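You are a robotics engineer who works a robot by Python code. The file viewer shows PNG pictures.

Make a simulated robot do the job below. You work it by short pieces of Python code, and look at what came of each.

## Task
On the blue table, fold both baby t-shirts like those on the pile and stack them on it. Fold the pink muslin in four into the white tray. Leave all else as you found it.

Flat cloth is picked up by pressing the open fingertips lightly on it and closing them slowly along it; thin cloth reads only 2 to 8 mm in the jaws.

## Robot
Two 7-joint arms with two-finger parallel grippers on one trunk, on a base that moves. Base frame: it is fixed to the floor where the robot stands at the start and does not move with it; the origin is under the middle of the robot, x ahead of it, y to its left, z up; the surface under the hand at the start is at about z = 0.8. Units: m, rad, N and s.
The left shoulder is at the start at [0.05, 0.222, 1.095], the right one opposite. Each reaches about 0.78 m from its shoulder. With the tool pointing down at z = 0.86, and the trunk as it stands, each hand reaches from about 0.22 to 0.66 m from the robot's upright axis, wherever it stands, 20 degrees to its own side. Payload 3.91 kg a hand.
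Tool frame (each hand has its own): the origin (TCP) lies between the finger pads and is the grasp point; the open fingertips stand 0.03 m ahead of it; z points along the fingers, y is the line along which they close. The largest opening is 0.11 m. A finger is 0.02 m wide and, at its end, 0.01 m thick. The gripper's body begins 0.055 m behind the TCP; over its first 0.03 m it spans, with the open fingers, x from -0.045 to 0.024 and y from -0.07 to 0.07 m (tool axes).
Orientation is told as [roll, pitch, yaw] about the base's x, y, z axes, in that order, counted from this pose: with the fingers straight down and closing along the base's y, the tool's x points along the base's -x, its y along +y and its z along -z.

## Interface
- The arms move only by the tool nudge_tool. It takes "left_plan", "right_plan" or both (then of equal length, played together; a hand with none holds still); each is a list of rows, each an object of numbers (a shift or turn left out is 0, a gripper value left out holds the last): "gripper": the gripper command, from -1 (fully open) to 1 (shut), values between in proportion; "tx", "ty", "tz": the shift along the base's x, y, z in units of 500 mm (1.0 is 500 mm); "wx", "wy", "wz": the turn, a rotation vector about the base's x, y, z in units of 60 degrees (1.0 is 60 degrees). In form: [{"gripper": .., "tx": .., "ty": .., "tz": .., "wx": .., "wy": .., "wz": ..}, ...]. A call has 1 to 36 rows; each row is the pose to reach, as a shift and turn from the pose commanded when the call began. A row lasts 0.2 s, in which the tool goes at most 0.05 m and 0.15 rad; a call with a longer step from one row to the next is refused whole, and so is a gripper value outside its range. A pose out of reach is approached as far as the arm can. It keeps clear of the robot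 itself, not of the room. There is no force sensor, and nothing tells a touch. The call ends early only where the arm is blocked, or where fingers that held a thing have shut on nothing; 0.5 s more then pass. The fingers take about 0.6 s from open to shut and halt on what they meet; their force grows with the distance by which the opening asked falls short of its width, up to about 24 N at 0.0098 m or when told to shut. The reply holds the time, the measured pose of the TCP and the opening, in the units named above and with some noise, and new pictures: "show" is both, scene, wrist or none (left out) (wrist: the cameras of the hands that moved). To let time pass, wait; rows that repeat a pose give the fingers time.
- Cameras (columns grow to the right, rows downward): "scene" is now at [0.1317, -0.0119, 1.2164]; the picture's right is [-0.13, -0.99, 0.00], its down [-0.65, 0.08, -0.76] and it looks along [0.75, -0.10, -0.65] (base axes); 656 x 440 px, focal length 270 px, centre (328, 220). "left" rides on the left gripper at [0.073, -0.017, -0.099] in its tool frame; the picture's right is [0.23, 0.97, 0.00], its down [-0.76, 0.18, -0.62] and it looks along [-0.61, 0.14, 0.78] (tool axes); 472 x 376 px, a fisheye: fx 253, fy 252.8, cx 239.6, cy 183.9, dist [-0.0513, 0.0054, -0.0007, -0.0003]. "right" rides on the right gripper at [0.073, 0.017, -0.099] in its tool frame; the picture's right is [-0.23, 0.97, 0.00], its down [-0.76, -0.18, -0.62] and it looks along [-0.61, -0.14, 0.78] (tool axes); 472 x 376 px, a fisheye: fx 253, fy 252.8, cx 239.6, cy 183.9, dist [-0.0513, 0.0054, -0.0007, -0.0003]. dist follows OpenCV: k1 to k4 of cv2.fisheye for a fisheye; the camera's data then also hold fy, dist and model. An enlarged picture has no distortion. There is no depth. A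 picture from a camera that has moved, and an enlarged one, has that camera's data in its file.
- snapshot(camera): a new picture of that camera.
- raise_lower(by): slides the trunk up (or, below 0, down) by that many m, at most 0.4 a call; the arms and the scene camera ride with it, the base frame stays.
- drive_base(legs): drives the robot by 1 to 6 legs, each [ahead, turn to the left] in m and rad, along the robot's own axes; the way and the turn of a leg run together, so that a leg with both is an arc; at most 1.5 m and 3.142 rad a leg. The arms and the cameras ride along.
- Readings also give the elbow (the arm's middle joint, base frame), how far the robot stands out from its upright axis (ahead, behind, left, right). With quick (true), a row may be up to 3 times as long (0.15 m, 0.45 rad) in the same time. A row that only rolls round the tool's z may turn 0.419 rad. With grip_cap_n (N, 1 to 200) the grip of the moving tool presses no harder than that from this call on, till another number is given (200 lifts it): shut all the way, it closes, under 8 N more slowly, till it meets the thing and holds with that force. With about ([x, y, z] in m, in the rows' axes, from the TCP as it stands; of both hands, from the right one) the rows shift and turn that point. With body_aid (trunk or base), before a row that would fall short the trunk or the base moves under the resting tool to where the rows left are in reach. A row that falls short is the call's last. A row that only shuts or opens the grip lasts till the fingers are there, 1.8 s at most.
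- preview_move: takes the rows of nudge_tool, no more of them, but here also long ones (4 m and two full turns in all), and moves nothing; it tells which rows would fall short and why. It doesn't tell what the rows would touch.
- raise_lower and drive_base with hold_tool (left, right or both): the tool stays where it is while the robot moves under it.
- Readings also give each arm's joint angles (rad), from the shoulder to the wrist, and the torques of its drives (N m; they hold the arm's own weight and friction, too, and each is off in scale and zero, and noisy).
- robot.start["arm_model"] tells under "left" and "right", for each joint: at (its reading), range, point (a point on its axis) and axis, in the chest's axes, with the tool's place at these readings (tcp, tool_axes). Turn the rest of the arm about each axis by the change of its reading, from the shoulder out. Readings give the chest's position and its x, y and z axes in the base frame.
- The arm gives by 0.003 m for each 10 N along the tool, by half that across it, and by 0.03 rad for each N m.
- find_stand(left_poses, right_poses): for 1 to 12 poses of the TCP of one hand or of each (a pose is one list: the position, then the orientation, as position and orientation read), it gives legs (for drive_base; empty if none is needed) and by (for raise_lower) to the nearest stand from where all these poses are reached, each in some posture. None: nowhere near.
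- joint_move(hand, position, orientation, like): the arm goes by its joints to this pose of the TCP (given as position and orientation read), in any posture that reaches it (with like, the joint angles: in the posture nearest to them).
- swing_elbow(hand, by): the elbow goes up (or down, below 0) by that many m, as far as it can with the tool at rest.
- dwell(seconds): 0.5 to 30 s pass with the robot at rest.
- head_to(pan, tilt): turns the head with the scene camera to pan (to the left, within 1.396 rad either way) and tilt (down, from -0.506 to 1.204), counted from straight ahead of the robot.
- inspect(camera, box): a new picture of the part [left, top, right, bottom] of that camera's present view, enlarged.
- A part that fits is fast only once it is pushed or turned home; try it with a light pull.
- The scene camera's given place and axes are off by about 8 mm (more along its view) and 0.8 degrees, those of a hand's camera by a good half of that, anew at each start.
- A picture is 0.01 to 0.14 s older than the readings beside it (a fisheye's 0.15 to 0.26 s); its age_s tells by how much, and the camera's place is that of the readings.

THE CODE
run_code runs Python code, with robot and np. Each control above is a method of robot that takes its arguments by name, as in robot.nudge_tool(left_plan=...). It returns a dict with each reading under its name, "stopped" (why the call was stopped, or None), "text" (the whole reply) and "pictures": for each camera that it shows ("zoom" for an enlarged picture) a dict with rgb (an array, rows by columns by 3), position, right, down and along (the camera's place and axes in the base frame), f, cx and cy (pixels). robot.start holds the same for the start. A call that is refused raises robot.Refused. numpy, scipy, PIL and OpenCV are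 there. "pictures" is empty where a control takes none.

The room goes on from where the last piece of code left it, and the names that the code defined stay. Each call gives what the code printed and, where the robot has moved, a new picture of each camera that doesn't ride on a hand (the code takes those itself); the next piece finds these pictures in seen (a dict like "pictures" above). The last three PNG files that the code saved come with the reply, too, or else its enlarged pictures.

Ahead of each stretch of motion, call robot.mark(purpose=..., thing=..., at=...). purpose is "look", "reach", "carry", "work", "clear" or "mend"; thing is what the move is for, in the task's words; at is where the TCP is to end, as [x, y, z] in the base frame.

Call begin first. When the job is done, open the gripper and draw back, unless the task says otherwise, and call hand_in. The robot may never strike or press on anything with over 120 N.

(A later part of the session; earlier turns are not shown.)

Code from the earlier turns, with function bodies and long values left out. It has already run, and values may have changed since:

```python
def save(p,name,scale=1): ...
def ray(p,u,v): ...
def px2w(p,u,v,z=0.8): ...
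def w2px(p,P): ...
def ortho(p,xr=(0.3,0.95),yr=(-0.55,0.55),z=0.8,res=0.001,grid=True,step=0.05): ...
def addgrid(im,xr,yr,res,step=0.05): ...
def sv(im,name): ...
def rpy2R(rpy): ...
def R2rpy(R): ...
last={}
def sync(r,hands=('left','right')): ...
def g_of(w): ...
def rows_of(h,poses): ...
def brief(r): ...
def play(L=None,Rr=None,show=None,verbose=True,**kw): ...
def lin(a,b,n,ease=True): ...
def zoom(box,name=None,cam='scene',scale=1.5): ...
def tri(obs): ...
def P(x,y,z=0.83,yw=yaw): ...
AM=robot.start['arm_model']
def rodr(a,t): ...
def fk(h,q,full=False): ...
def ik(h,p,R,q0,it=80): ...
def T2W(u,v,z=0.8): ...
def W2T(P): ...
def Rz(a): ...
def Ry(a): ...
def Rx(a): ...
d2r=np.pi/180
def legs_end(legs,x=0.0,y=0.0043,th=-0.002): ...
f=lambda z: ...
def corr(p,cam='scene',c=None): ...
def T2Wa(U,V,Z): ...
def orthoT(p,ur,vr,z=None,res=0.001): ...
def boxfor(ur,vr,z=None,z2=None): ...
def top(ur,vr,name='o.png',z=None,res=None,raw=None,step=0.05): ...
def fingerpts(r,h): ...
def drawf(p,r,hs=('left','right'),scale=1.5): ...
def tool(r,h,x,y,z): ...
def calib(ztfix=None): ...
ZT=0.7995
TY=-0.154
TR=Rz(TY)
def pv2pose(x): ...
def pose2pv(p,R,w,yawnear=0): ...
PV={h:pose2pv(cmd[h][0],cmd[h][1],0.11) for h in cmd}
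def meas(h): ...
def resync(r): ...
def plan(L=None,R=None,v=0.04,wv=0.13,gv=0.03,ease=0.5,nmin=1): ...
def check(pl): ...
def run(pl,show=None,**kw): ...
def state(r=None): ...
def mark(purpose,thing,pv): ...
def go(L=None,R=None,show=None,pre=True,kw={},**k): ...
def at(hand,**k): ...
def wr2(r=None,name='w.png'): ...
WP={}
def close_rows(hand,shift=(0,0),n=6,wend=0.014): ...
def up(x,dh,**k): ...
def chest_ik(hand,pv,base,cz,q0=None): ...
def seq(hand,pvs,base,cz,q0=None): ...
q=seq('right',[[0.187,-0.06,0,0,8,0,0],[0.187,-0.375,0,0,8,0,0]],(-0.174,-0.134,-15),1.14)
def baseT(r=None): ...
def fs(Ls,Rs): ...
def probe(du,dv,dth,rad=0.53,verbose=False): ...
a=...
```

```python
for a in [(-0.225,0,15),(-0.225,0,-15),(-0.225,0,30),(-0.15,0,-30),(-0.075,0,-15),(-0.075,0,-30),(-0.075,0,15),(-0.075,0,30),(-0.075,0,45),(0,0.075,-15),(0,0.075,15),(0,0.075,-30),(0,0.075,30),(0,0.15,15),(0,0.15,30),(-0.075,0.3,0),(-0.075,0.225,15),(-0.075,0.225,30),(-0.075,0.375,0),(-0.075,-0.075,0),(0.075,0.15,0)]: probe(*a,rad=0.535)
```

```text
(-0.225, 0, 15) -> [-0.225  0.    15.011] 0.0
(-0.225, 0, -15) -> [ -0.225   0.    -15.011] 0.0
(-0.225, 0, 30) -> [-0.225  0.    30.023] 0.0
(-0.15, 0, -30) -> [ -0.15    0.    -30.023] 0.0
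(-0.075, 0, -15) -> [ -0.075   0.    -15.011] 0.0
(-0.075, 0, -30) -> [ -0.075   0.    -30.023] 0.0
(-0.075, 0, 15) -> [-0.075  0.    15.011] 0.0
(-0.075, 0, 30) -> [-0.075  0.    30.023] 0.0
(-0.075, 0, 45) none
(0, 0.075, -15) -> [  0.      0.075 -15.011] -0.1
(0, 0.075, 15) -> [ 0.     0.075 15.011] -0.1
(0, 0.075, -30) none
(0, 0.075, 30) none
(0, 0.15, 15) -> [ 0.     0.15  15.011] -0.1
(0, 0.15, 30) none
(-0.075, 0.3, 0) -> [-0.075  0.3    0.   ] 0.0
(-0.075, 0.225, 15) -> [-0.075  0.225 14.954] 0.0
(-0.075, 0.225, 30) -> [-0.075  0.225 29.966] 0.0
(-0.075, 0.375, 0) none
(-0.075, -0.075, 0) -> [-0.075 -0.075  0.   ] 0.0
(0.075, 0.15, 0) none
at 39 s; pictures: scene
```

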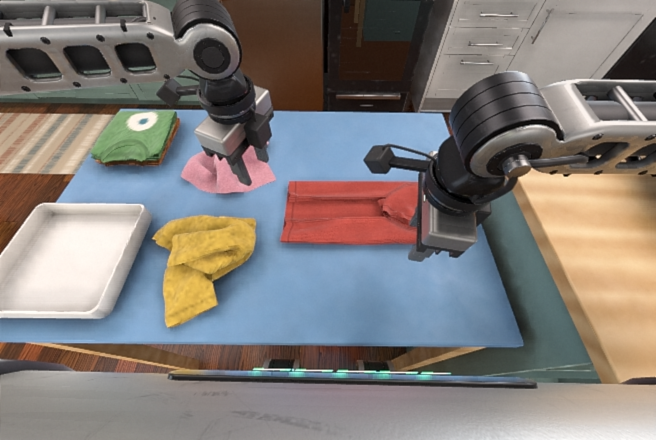

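```python
rng=np.random.default_rng(0)
def allsol(hand,pv,base,cz,n=25):
    rg=np.array(AM[hand]['range']); sols=[]; best=1
    for i in range(n):
        q0=np.array(last[hand+'_joint angles'])+rng.normal(0,1,7)*[0.5,0.5,0.5,0.3,1.5,1,2]; q0=np.clip(q0,rg[:,0],rg[:,1])
        q,e=chest_ik(hand,pv,base,cz,q0); best=min(best,e)
        if e<1e-3: sols.append(q)
    print(hand,pv,len(sols),'best %.3f'%best)
    for q in sols[:6]: print('    ',np.round(q,1),'elbow',np.round(fk(hand,q,True)[2][3],2))
B2=(-0.174,0.09,0)
q=seq('right',[[0.187,-0.06,0,0,8,0,0],[0.187,-0.22,0,-20,8,0,0]],(-0.174,-0.134,0),1.14)
seq('right',[[0.25,0.1,0.25,40,20,0,0],[0.4,0.26,0.25,70,40,12,0],[0.505,0.26,0.2,70,60,12,0],[0.44,0.26,0.11,70,50,12,0],[0.375,0.26,0.05,70,30,12,0]],B2,1.14,q)
q=seq('right',[[0.187,-0.06,0,-180,8,0,0],[0.187,-0.22,0,-200,8,0,0]],(-0.174,-0.134,0),1.14)
seq('right',[[0.25,0.1,0.25,-140,20,0,0],[0.4,0.26,0.25,-110,40,12,0],[0.505,0.26,0.2,-110,60,12,0],[0.44,0.26,0.11,-110,50,12,0],[0.375,0.26,0.05,-110,30,12,0]],B2,1.14,q)
q=seq('left',[[0.31,-0.06,0,-180,-8,0,0],[0.31,-0.22,0,-160,-8,0,0]],(-0.174,-0.134,0),1.14)
seq('left',[[0.3,0.2,0.25,-100,20,0,0],[0.4,0.38,0.25,-70,40,-10,0],[0.505,0.38,0.2,-70,60,-10,0],[0.44,0.38,0.11,-70,50,-10,0],[0.375,0.38,0.05,-70,30,-10,0]],B2,1.14,q)
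allsol('right',[0.505,0.26,0.2,70,60,12,0],B2,1.14)
```

```text
right
   (-0.174, -0.134, 0)
   [ 1.4  0.  -1.8  1.7 -1.9  1.4 -1.4] e0.000
   [ 1.4  0.6 -1.9  2.1 -2.   1.3 -1.2] e0.000
right
   (-0.174, 0.09, 0)
   [ 1.9  0.3 -1.6  1.8 -1.6  1.6 -2.3] e0.000
   [ 1.8 -0.2 -1.7  1.1 -1.9  1.2 -3. ] e0.000
   [ 1.6 -0.4 -1.9  0.7 -2.3  0.8 -2.8] e0.000
   [ 1.5 -0.3 -1.9  1.  -2.3  0.9 -2.7] e0.000
   [ 1.5 -0.2 -1.8  1.  -2.   1.  -2.9] e0.000
right
   (-0.174, -0.134, 0)
   [ 1.2  0.  -1.6  1.7 -2.1  1.6  1.6] e0.000
   [ 1.1  0.6 -1.5  2.1 -2.1  1.6  1.8] e0.000
right
   (-0.174, 0.09, 0)
   [ 1.7  0.2 -1.3  1.8 -1.8  1.8  0.8] e0.000
   [ 1.7 -0.2 -1.5  1.1 -2.1  1.3  0.1] e0.000
   [ 1.5 -0.3 -1.7  0.7 -2.5  0.9  0.2] e0.000
   [ 1.4 -0.2 -1.7  1.  -2.5  1.   0.3] e0.000
   [ 1.3 -0.2 -1.6  1.  -2.2  1.1  0.2] e0.000
left
   (-0.174, -0.134, 0)
   [ 1.4  0.3 -1.7  1.2  1.6 -1.4 -2.2] e0.000
   [ 1.4 -0.3 -1.7  0.6  1.6 -1.4 -1.9] e0.000
left
   (-0.174, 0.09, 0)
   [ 1.9  0.6 -1.6  1.9  1.6 -1.6 -0.5] e0.000
   [ 1.7  1.1 -1.5  1.8  1.4 -1.1 -0.5] e0.000
   [ 1.5  1.  -1.6  1.5  0.9 -0.6 -0.3] e0.000
   [ 1.4  1.1 -1.7  1.7  0.8 -0.6 -0.2] e0.000
   [ 1.5  1.1 -1.8  1.7  1.2 -0.8 -0.5] e0.000
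right [0.505, 0.26, 0.2, 70, 60, 12, 0] 14 best 0.000
     [ 1.3 -0.4 -1.2  0.7  0.2 -1.  -0. ] elbow [ 0.32 -0.1  -0.05]
     [ 1.6 -0.4 -1.9  0.7 -2.3  0.8 -2.8] elbow [ 0.32 -0.1   0.01]
     [ 1.6 -0.4 -1.9  0.7 -2.3  0.8 -2.8] elbow [ 0.32 -0.1   0.01]
     [ 1.6 -0.4 -1.9  0.7 -2.3  0.8 -2.8] elbow [ 0.32 -0.1   0.01]
     [ 1.3 -0.4 -1.2  0.7  0.2 -1.  -0. ] elbow [ 0.32 -0.1  -0.05]
     [ 1.5 -0.3 -1.6  0.7 -2.6  0.9 -3. ] elbow [ 0.32 -0.1  -0.02]
at 39 s; pictures: none, as the robot has not moved
```

```python
gl=np.array([0.310,-0.052,0.0005,-180,-7,0,0.038]); gr=np.array([0.186,-0.050,0.0005,0,9,0,0.038])
pl=plan(L=[[0.305,-0.03,0.08,-150,-4,0,0.04],up(gl,0.045,yaw=-176),up(gl,0.014)],R=[[0.14,-0.16,0.09,-45,8,0,0.04],up(gr,0.045,yaw=-4,du=-0.01,dv=-0.01),up(gr,0.014)],v=0.035,ease=0.4)
for h,g in (('left',gl),('right',gr)): pl[h]=np.vstack([pl[h],up(g,0.006),g])
if check(pl):
    mark('reach','red baby t-shirt',gr); r=run(pl); wr2(); zoom([200,60,400,260],'a.png')
```

```text
preview(17 rows): every row is in reach
t=42.9 chest [-0.176 -0.134  1.144]
  left tip [ 0.3101 -0.052   0.0037] ang [-180.    -6.9    0.1] w 0.0392 | cmd h 0.0005 | q [ 1.4   0.34 -1.71  1.27  1.57 -1.41 -2.2 ] tq [10.0, -1.21, 3.29, 0.27, -0.05, 0.36, 0.08]
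  right tip [ 0.1856 -0.0494  0.0048] ang [ 0.1  9.2 -0.2] w 0.0381 | cmd h 0.0005 | q [ 1.4  -0.04 -1.82  1.62 -1.92  1.37 -1.42] tq [6.75, -0.59, 2.14, 0.59, 0.3, -0.2, 0.05]
at 43 s; pictures: scene, w.png, a.png
```

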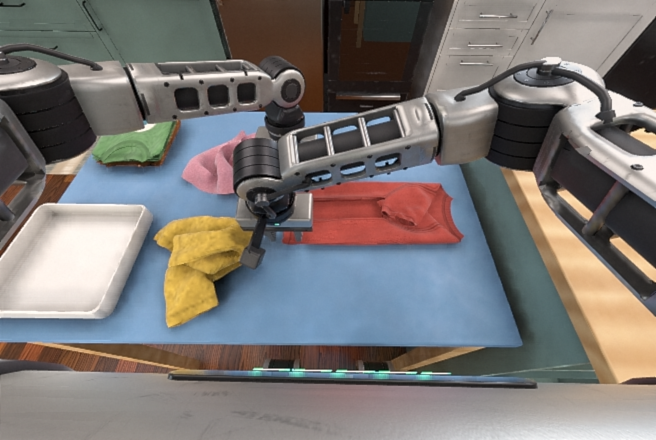

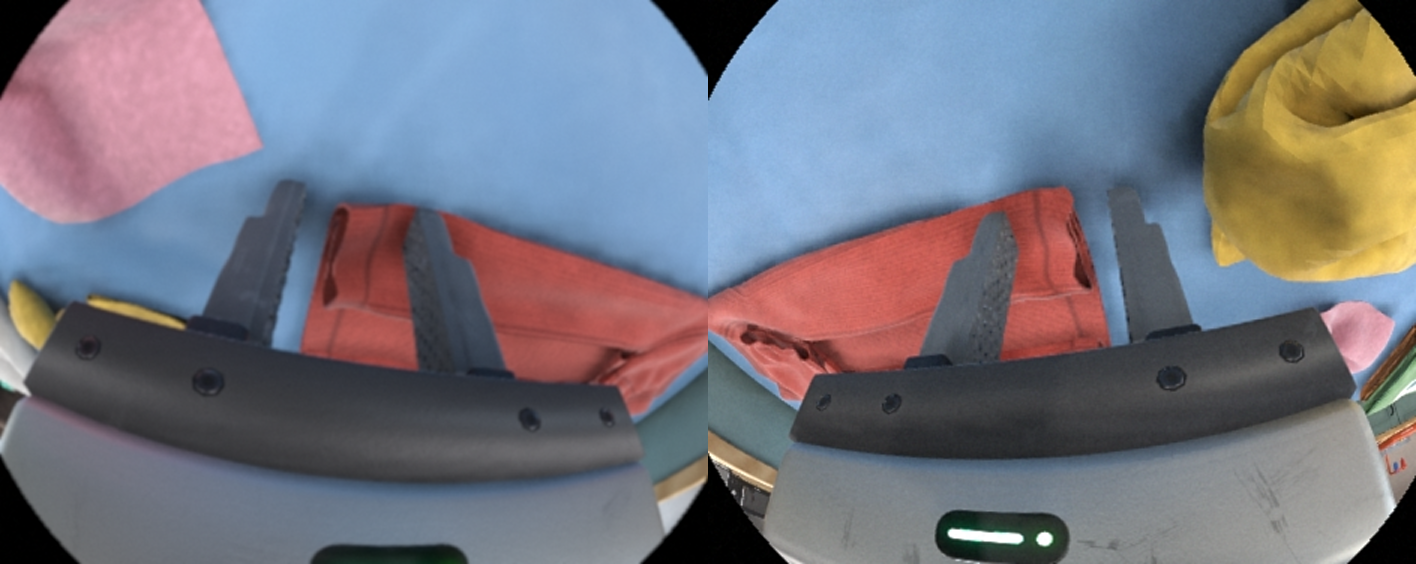

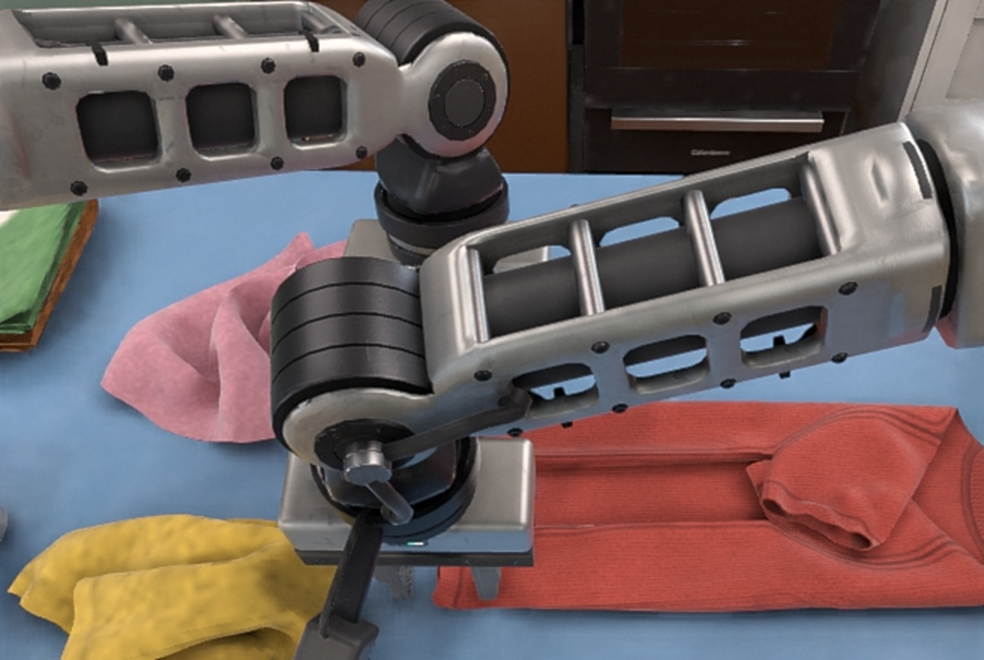

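```python
mark('work','red baby t-shirt',at('right',v=0.015,h=0.15))
r=run({'left':close_rows('left'),'right':close_rows('right')}); wr2()
if last['left_width']>0.003 and last['right_width']>0.003:
    L=[at('left',v=-0.046,h=0.04),at('left',v=-0.015,h=0.105),at('left',v=0.015,h=0.15)]
    R=[at('right',v=-0.044,h=0.04),at('right',v=-0.013,h=0.105),at('right',v=0.017,h=0.15)]
    r=go(L,R,v=0.025); wr2(name='w2.png')
    top((0.05,0.45),(-0.45,0.05),'a.png',z=ZT+0.006)
```

```text
t=50.1 chest [-0.175 -0.135  1.143]
  left tip [ 0.3103 -0.0535  0.0036] ang [-180.2   -6.9   -0.3] w 0.0067 | cmd h 0.0005 | q [ 1.39  0.34 -1.7   1.27  1.57 -1.4  -2.21] tq [10.35, 0.46, 2.46, 0.25, -0.31, -0.17, 0.06]
  right tip [ 0.1857 -0.0499  0.0048] ang [0.1 9.4 0. ] w 0.0067 | cmd h 0.0005 | q [ 1.4  -0.04 -1.82  1.62 -1.92  1.37 -1.42] tq [6.55, -0.46, 2.62, 0.48, 0.12, -0.65, 0.02]
preview(8 rows): every row is in reach
t=52.1 chest [-0.174 -0.134  1.142]
  left tip [0.3093 0.0151 0.1498] ang [-180.1   -7.1    0. ] w 0.0056 | cmd h 0.1500 | q [ 1.66  0.57 -1.62  1.45  1.74 -1.66 -2.24] tq [13.62, -0.26, 5.43, -0.2, 0.2, -0.08, 0.03]
  right tip [0.1853 0.0174 0.1499] ang [0.1 9.2 0. ] w 0.0033 | cmd h 0.1500 | q [ 1.64 -0.24 -1.56  1.44 -1.66  1.59 -1.48] tq [8.9, 2.08, 4.98, 0.25, -0.13, -0.17, 0.05]
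at 52 s; pictures: scene, w.png, w2.png, a.png
```

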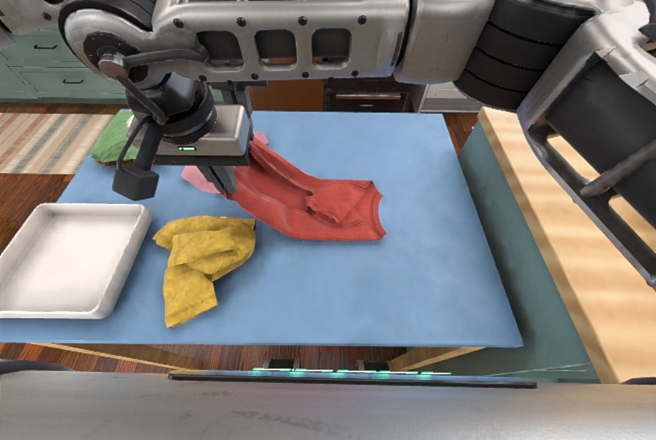

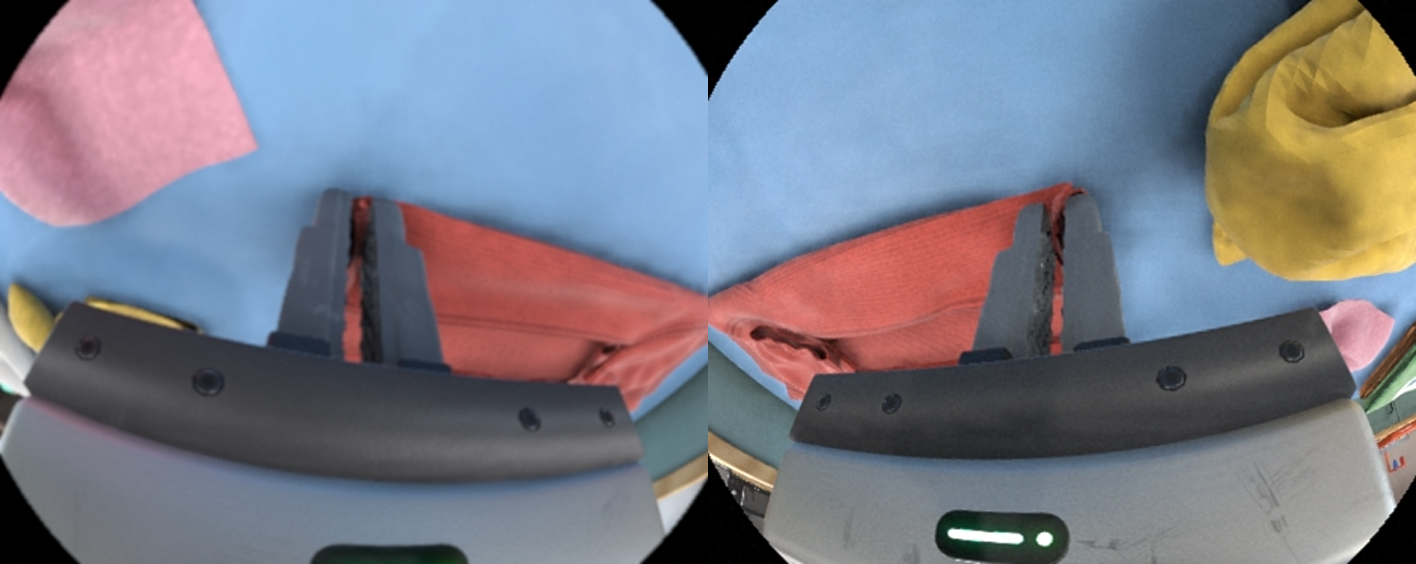

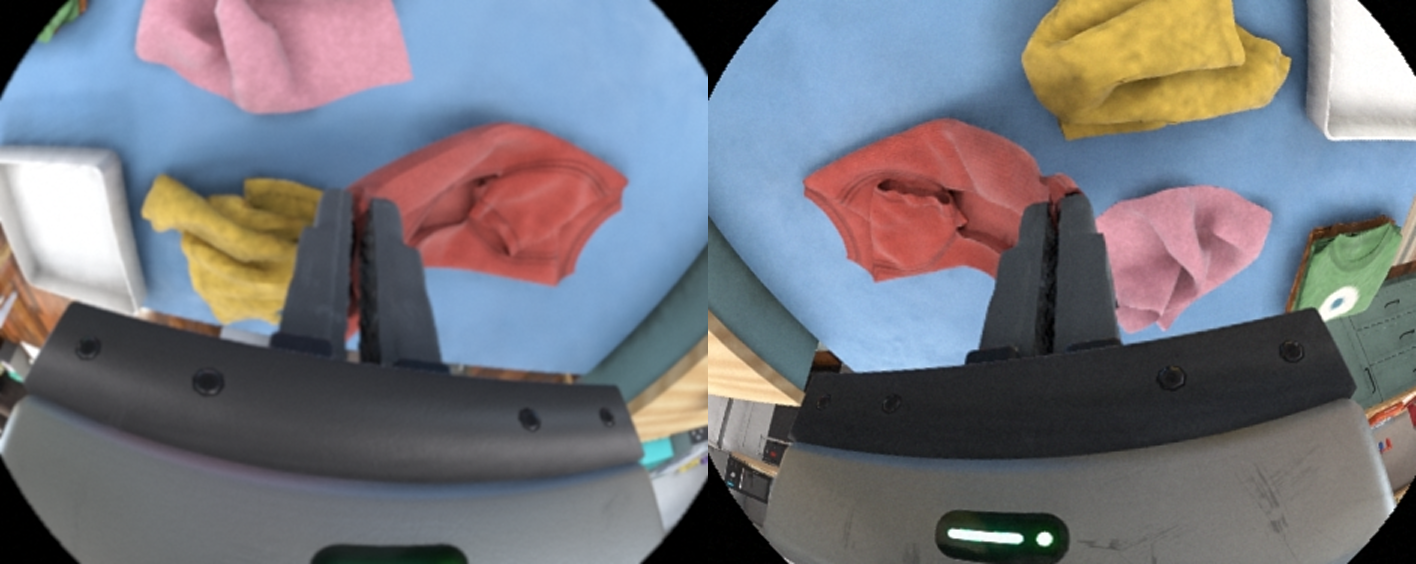

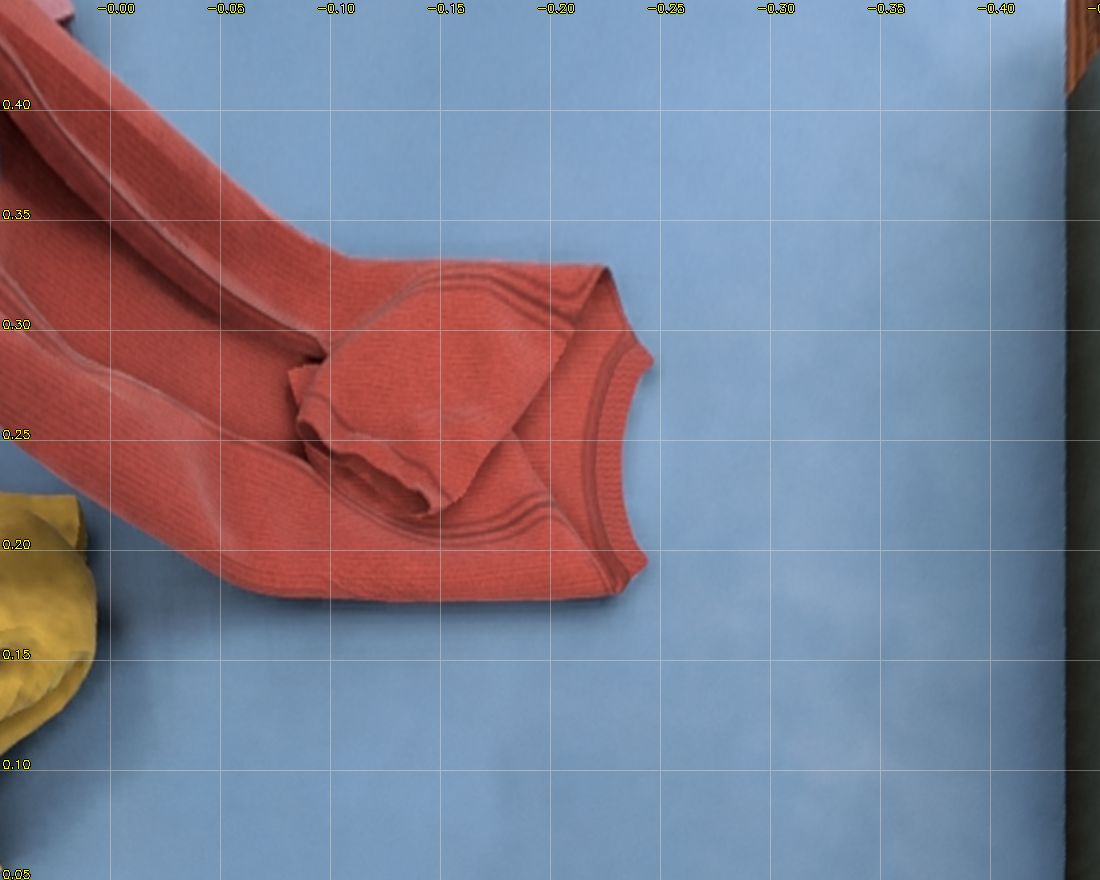

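```python
L=[[0.312,-0.055,0.135,-180,-6,2,0],[0.314,-0.13,0.10,-180,-4,6,0],[0.315,-0.182,0.06,-180,-2,10,0],[0.315,-0.205,0.027,-180,-1,13,0]]
R=[[0.188,-0.055,0.135,0,10,3,0],[0.190,-0.13,0.10,0,12,10,0],[0.191,-0.182,0.06,0,13,18,0],[0.191,-0.205,0.027,0,14,24,0]]
mark('work','red baby t-shirt',R[-1])
r=go(L,R,v=0.028); wr2()
top((0.05,0.45),(-0.45,0.05),'a.png',z=ZT+0.012)
```

```text
preview(11 rows): every row is in reach
t=55.1 chest [-0.174 -0.134  1.141]
  left tip [ 0.3149 -0.2051  0.0268] ang [-179.8   -1.    12.9] w 0.0059 | cmd h 0.0270 | q [ 1.43 -0.32 -1.78  0.66  1.52 -1.57 -2.12] tq [13.22, -1.09, 2.73, 0.36, -0.13, -0.01, 0.13]
  right tip [ 0.1905 -0.205   0.0263] ang [-0. 14. 24.] w 0.0033 | cmd h 0.0270 | q [ 1.28  0.84 -1.73  2.21 -2.15  0.95 -1.66] tq [7.91, 1.55, 4.46, 1.69, -0.01, -0.45, 0.08]
at 56 s; pictures: scene, w.png, a.png
```

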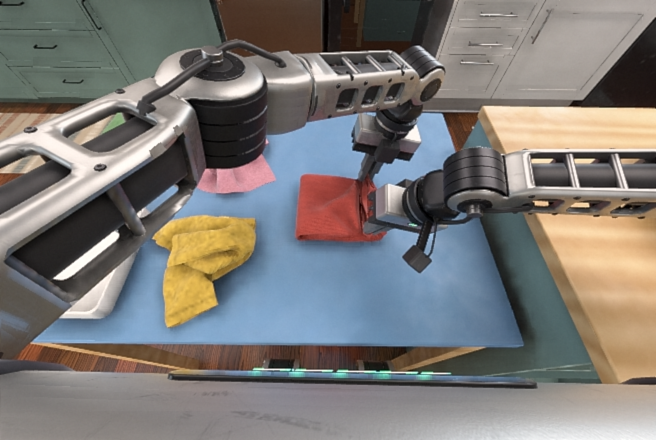

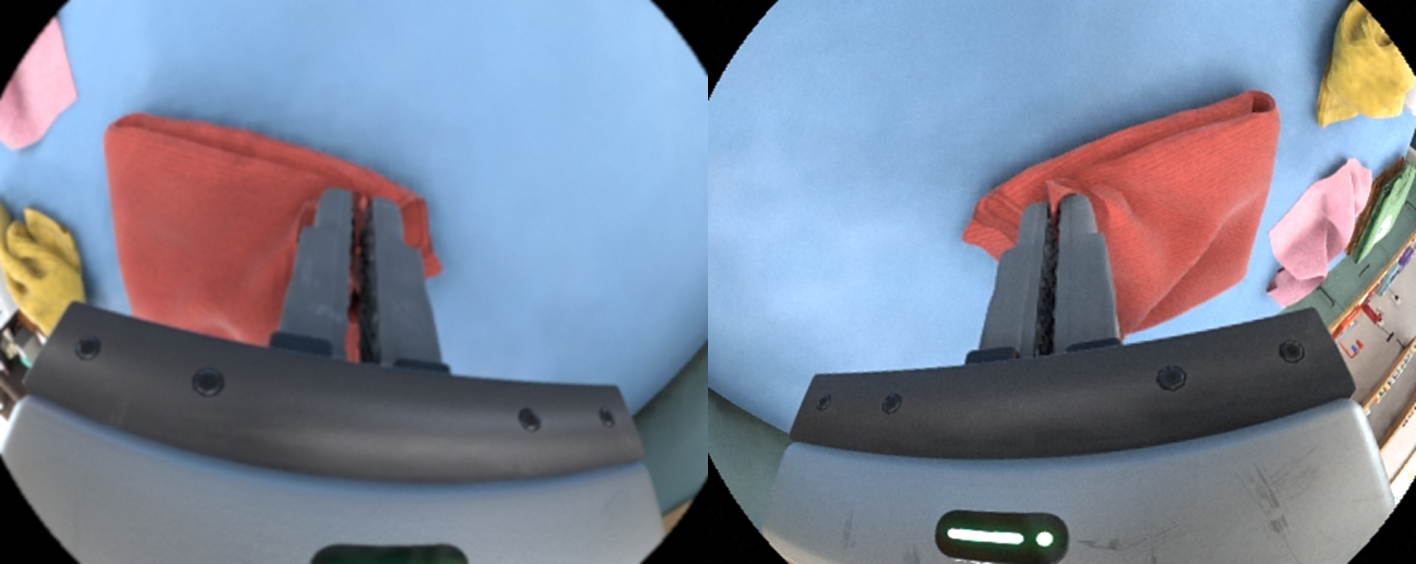

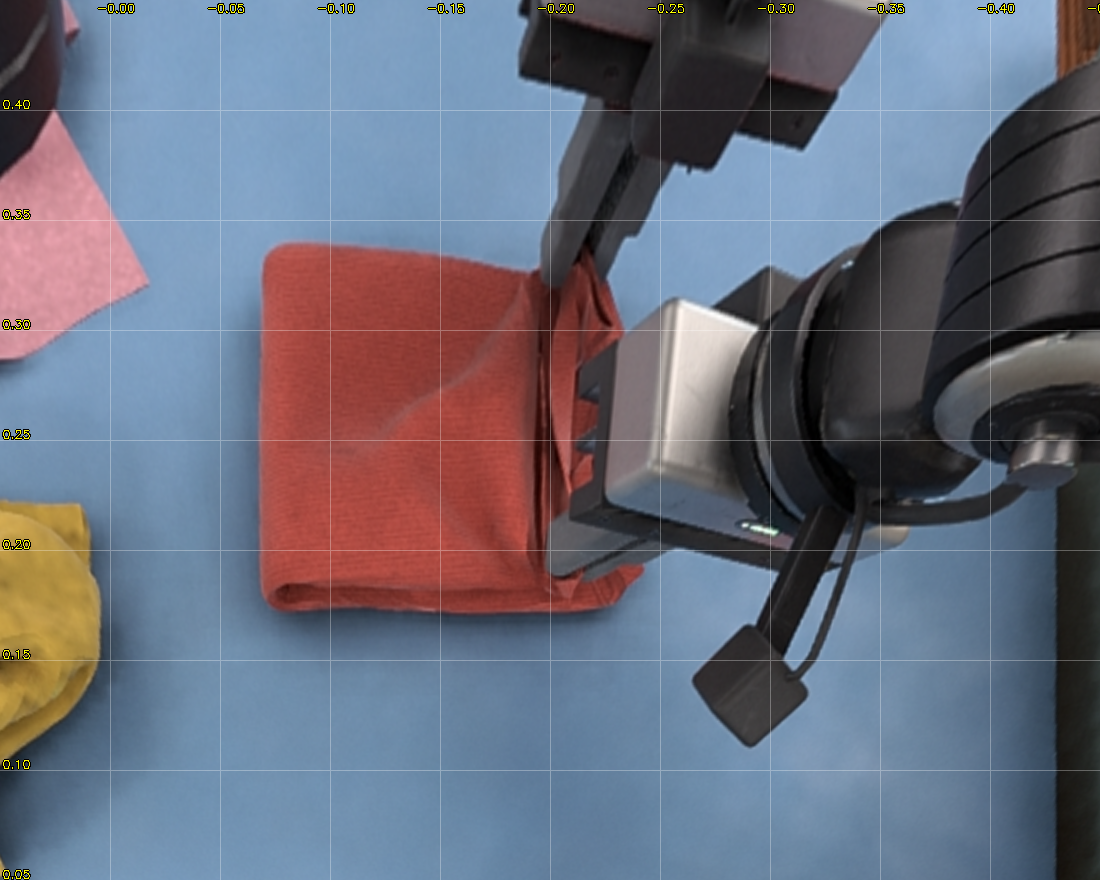

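```python
L=[at('left',w=0.022,dv=-0.004),at('left',w=0.03,dv=-0.026,h=0.030,b=7),at('left',w=0.045,dv=-0.04,h=0.06,b=2,a=-2,yaw=-172)]
R=[at('right',w=0.022,dv=-0.004),at('right',w=0.03,dv=-0.026,h=0.032,b=20),at('right',w=0.045,dv=-0.045,h=0.06,b=10,yaw=-8)]
mark('clear','red baby t-shirt',R[-1])
r=go(L,R,v=0.02,gv=0.014); wr2()
top((0.1,0.4),(-0.33,0.0),'a.png',z=ZT+0.012,step=0.02)
```

```text
preview(6 rows): every row is in reach
t=57.8 chest [-0.174 -0.134  1.143]
  left tip [ 0.315  -0.2455  0.0596] ang [-171.8   -1.7    2.2] w 0.0451 | cmd h 0.0600 | q [ 1.48 -0.3  -1.69  0.71  1.59 -1.49 -1.98] tq [13.24, -1.65, 3.09, 0.4, 0.04, 0.0, 0.0]
  right tip [ 0.1909 -0.2499  0.0602] ang [-8.  14.4 10.2] w 0.0451 | cmd h 0.0600 | q [ 1.41  0.84 -1.7   2.28 -2.05  1.25 -1.51] tq [7.39, 2.06, 4.18, 1.14, -0.2, -0.38, -0.01]
at 58 s; pictures: scene, w.png, a.png
```

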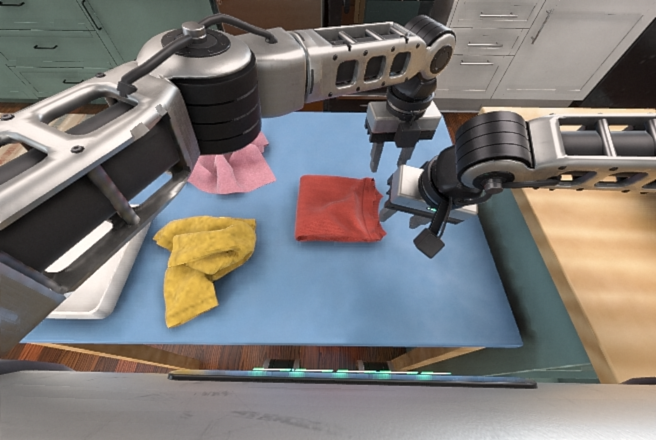

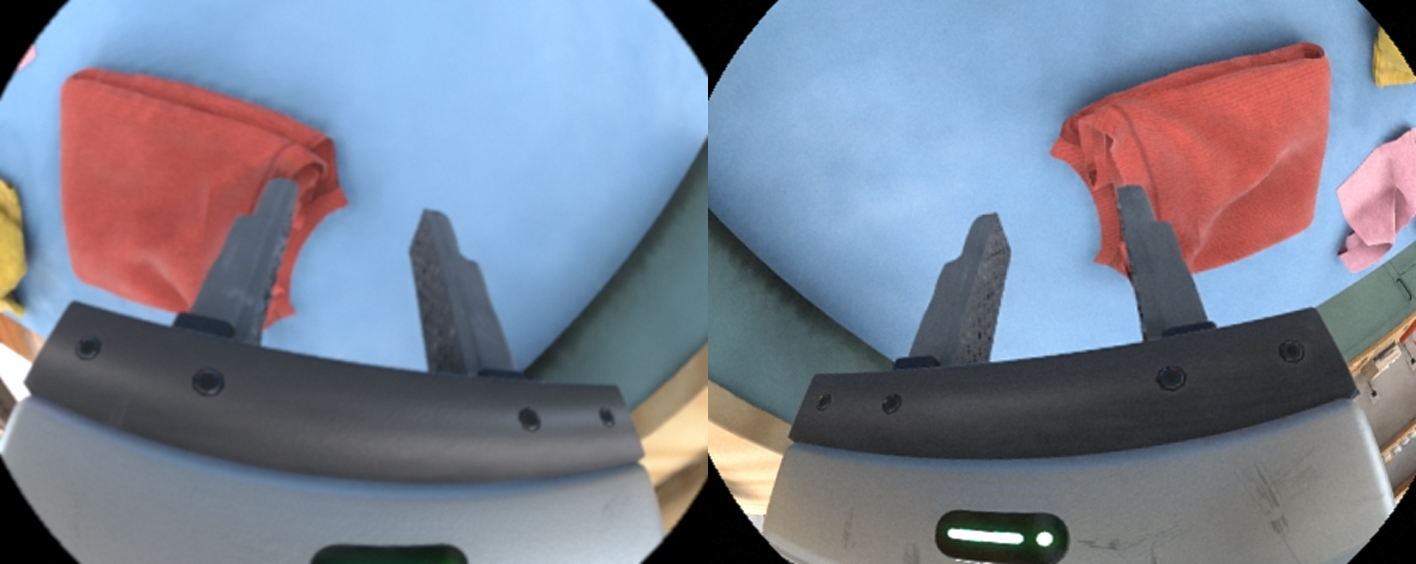

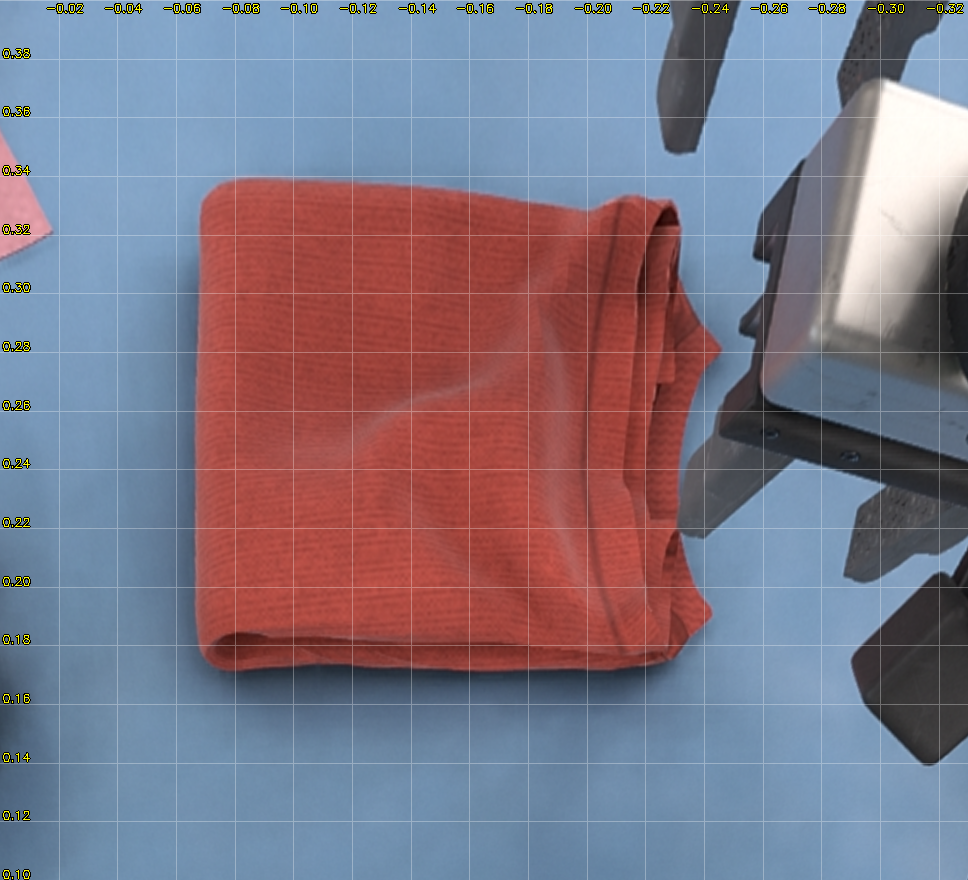

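```python
nr=np.array([-np.sin(15*d2r),-np.cos(15*d2r)]); nl=np.array([np.sin(15*d2r),-np.cos(15*d2r)])
w0=0.062
cr=np.array([0.195,-0.190])+nr*w0/2; cl=np.array([0.313,-0.187])+nl*w0/2
for ar in (4,6,8,10,12):
    gr=np.array([cr[0],cr[1],0.0005,-15,ar,2,w0]); gl=np.array([cl[0],cl[1],0.0005,-165,-4,2,w0])
    pl=plan(L=[up(gl,0.035),up(gl,0.018)],R=[up(gr,0.035),up(gr,0.018)],v=0.025,ease=0.4)
    for h,g in (('left',gl),('right',gr)): pl[h]=np.vstack([pl[h],up(g,0.008),g])
    endp={'left':np.vstack([pl['left'],up(gl,0,du=-nl[0]*0.027,dv=-nl[1]*0.027,w=0)]),'right':np.vstack([pl['right'],up(gr,0,du=-nr[0]*0.027,dv=-nr[1]*0.027,w=0)])}
    print(ar); check(endp)
```

```text
4
preview(7 rows): every row is in reach
6
preview(7 rows): every row is in reach
8
preview(7 rows): every row is in reach
10
preview(7 rows): every row is in reach
12
preview(7 rows): every row is in reach
at 58 s; pictures: scene
```

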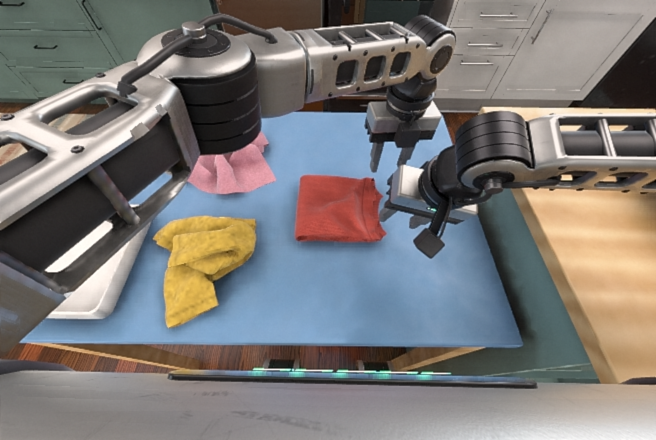

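```python
for sep in (0.12,0.11,0.10,0.09,0.07,0.03):
    a=np.array([0.30,-0.19,0.03,-180,0,0,0]); b=np.array([0.30-sep,-0.19,0.03,0,0,0,0])
    print(sep,robot.preview_move(left_plan=rows_of('left',[pv2pose(a)]),right_plan=rows_of('right',[pv2pose(b)]))['text'][:260])
```

```text
0.12 every row is in reach
0.11 every row is in reach
0.1 every row is in reach
0.09 every row is in reach
0.07 right hand would fall short: row 1 (row 1: the arm would meet the other arm; short by 0.005 m and 0.017 rad; the last pose is in reach with the trunk moved by 0.05 m; with body_aid the robot looks for a place from which the rows are in reach)
0.03 right hand would fall short: row 1 (row 1: the arm would meet the other arm; short by 0.034 m and 0.105 rad; the last pose is in reach with the trunk moved by -0.35 m; with body_aid the robot looks for a place from which the rows are in reach)
at 58 s; pictures: scene
```

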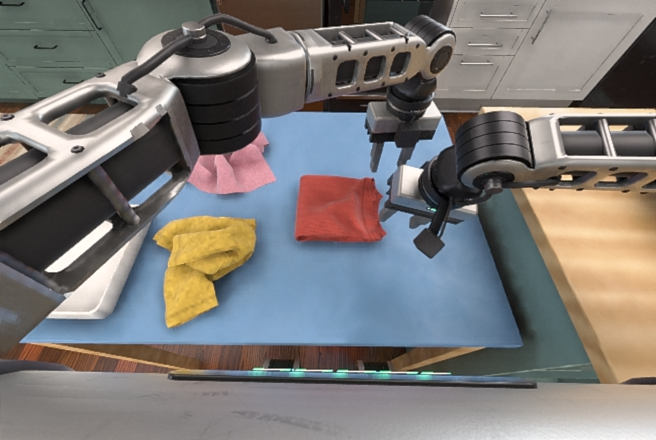

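```python
gr=np.array([cr[0],cr[1],0.0005,-15,6,2,w0]); gl=np.array([cl[0],cl[1],0.0005,-165,-4,2,w0])
pl=plan(L=[up(gl,0.038),up(gl,0.018)],R=[up(gr,0.038),up(gr,0.018)],v=0.025,ease=0.4)
for h,g in (('left',gl),('right',gr)): pl[h]=np.vstack([pl[h],up(g,0.008),g])
mark('reach','red baby t-shirt',gr); r=run(pl); wr2()
```

```text
t=59.4 chest [-0.176 -0.134  1.143]
  left tip [ 0.3212 -0.2163  0.0052] ang [-165.2   -3.6    2.3] w 0.0618 | cmd h 0.0005 | q [ 1.37 -0.25 -1.7   0.66  1.54 -1.44 -1.95] tq [8.32, -2.0, 0.89, 0.43, 0.38, 0.14, 0.07]
  right tip [ 0.1871 -0.2194  0.005 ] ang [-14.7   6.6   2.8] w 0.0618 | cmd h 0.0005 | q [ 1.33  0.59 -1.74  2.05 -2.    1.34 -1.38] tq [5.97, 1.72, 2.21, 0.66, -0.1, -0.12, -0.02]
at 60 s; pictures: scene, w.png
```

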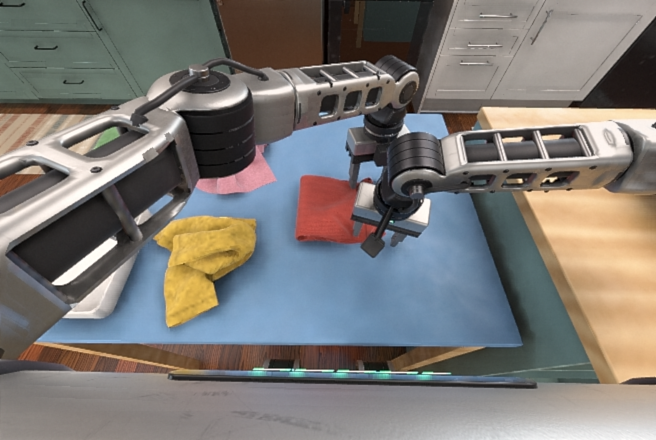

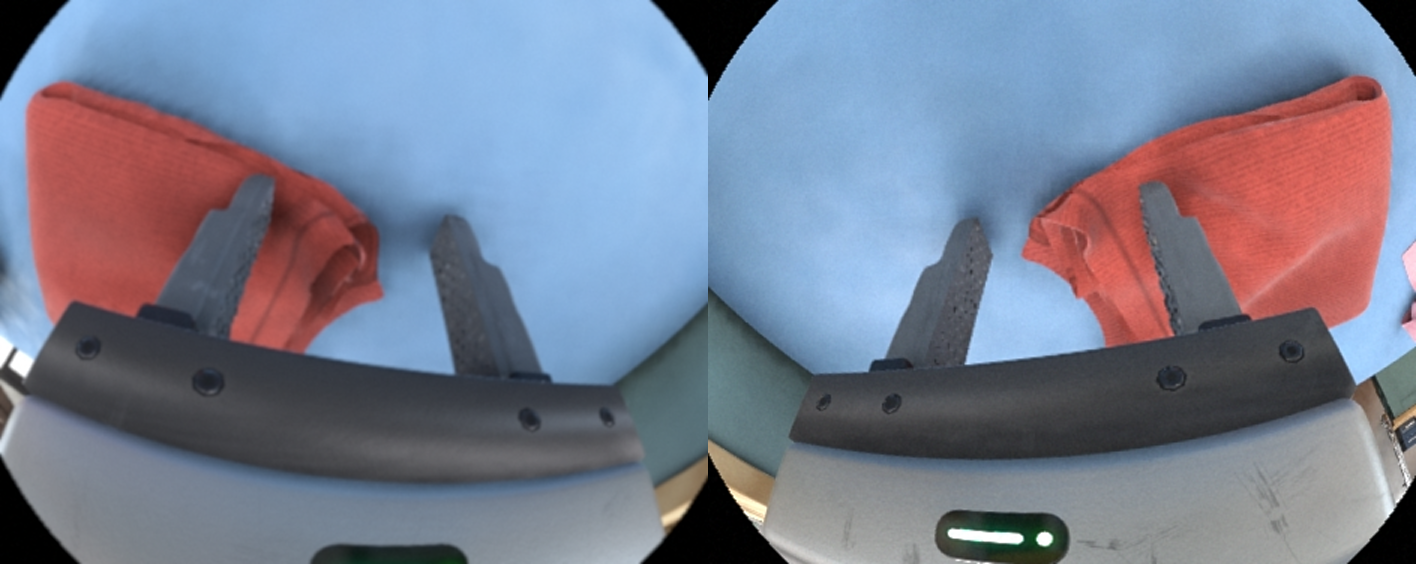

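```python
def close_rows(hand,shift=(0,0),n=6,wend=0.014,wfin=0.004):
    x0=PV[hand].copy(); rows=[]
    for i in range(1,n+1):
        x=x0.copy(); x[6]=x0[6]+(wend-x0[6])*i/n; x[:2]+=np.array(shift)*(x0[6]-x[6])/(x0[6]-wfin); rows.append(x)
    x=x0.copy(); x[6]=0; x[:2]+=np.array(shift); rows.append(x)
    return np.array(rows)
mark('carry','red baby t-shirt',[0.195,-0.08,0.2,-15,8,0,0])
r=run({'left':close_rows('left',-nl*0.025,n=8,wend=0.018,wfin=0.012),'right':close_rows('right',-nr*0.025,n=8,wend=0.018,wfin=0.012)}); wr2()
```

```text
t=62.2 chest [-0.176 -0.135  1.143]
  left tip [ 0.3147 -0.1949  0.0065] ang [-165.    -3.6    1.9] w 0.0070 | cmd h 0.0005 | q [ 1.39 -0.13 -1.74  0.86  1.57 -1.41 -1.87] tq [7.5, 0.72, 0.36, 0.41, -0.18, -0.36, 0.09]
  right tip [ 0.1944 -0.1954  0.0073] ang [-15.1   6.6   2.1] w 0.0067 | cmd h 0.0005 | q [ 1.33  0.5  -1.73  1.98 -1.98  1.37 -1.35] tq [5.48, -0.2, 1.19, 0.71, 0.4, -0.33, 0.06]
at 63 s; pictures: scene, w.png
```

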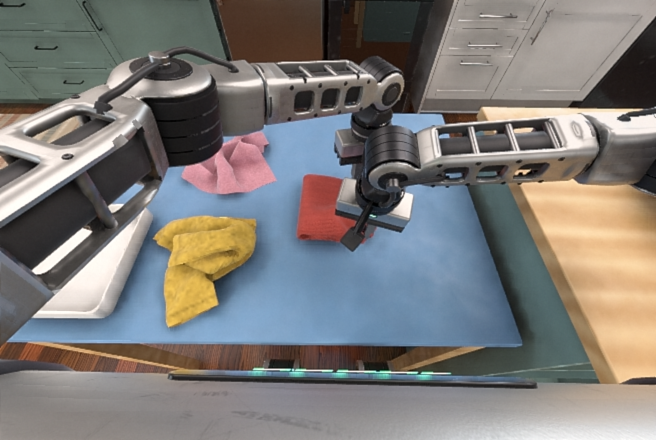

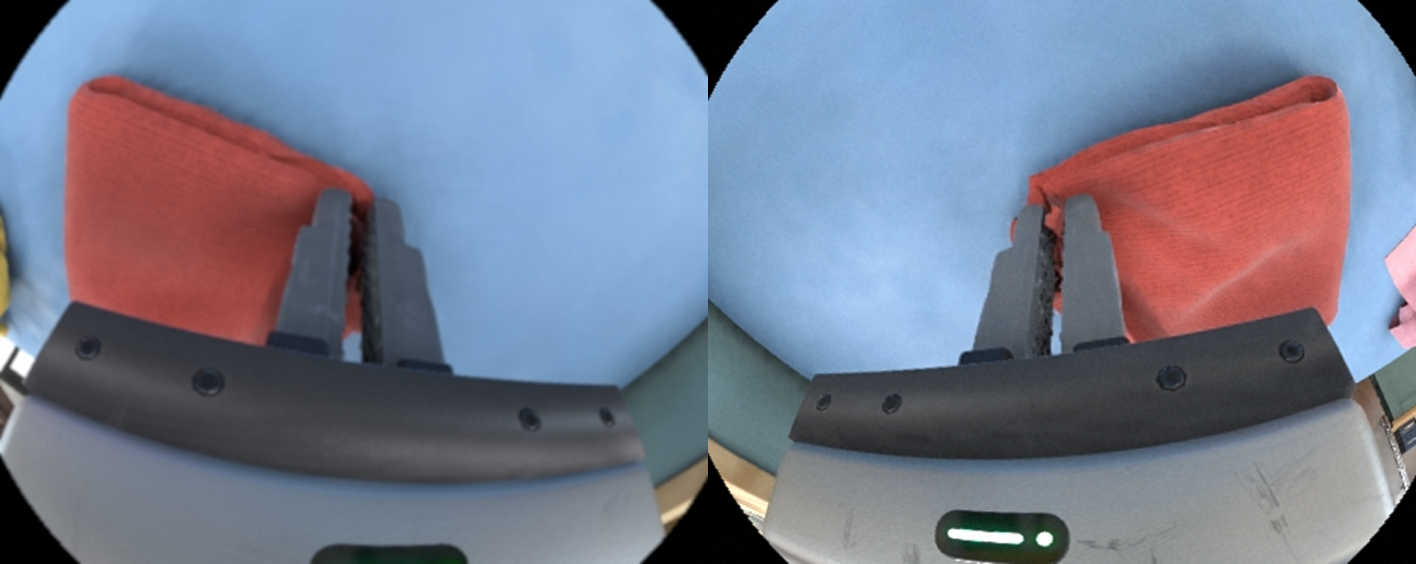

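```python
r=go([at('left',h=0.025,dv=0.002),at('left',h=0.055,dv=0.012)],[at('right',h=0.025,dv=0.002),at('right',h=0.055,dv=0.012)],v=0.02); wr2()
zoom([275,140,425,260],'a.png')
zl=zoom([140,60,340,220],'b.png',cam='left',scale=1.3)
```

```text
preview(4 rows): every row is in reach
t=65.4 chest [-0.174 -0.134  1.143]
  left tip [ 0.3145 -0.1806  0.0537] ang [-165.    -3.8    2.2] w 0.0067 | cmd h 0.0550 | q [ 1.48 -0.04 -1.68  1.    1.59 -1.5  -1.82] tq [13.53, -1.45, 3.99, 0.42, 0.03, 0.09, 0.09]
  right tip [ 0.1934 -0.1837  0.0544] ang [-15.    6.    2.1] w 0.0048 | cmd h 0.0550 | q [ 1.42  0.47 -1.66  2.01 -1.86  1.45 -1.33] tq [8.42, 0.16, 4.9, 1.05, -0.03, -0.2, 0.02]
at 65 s; pictures: scene, w.png, a.png, b.png
```

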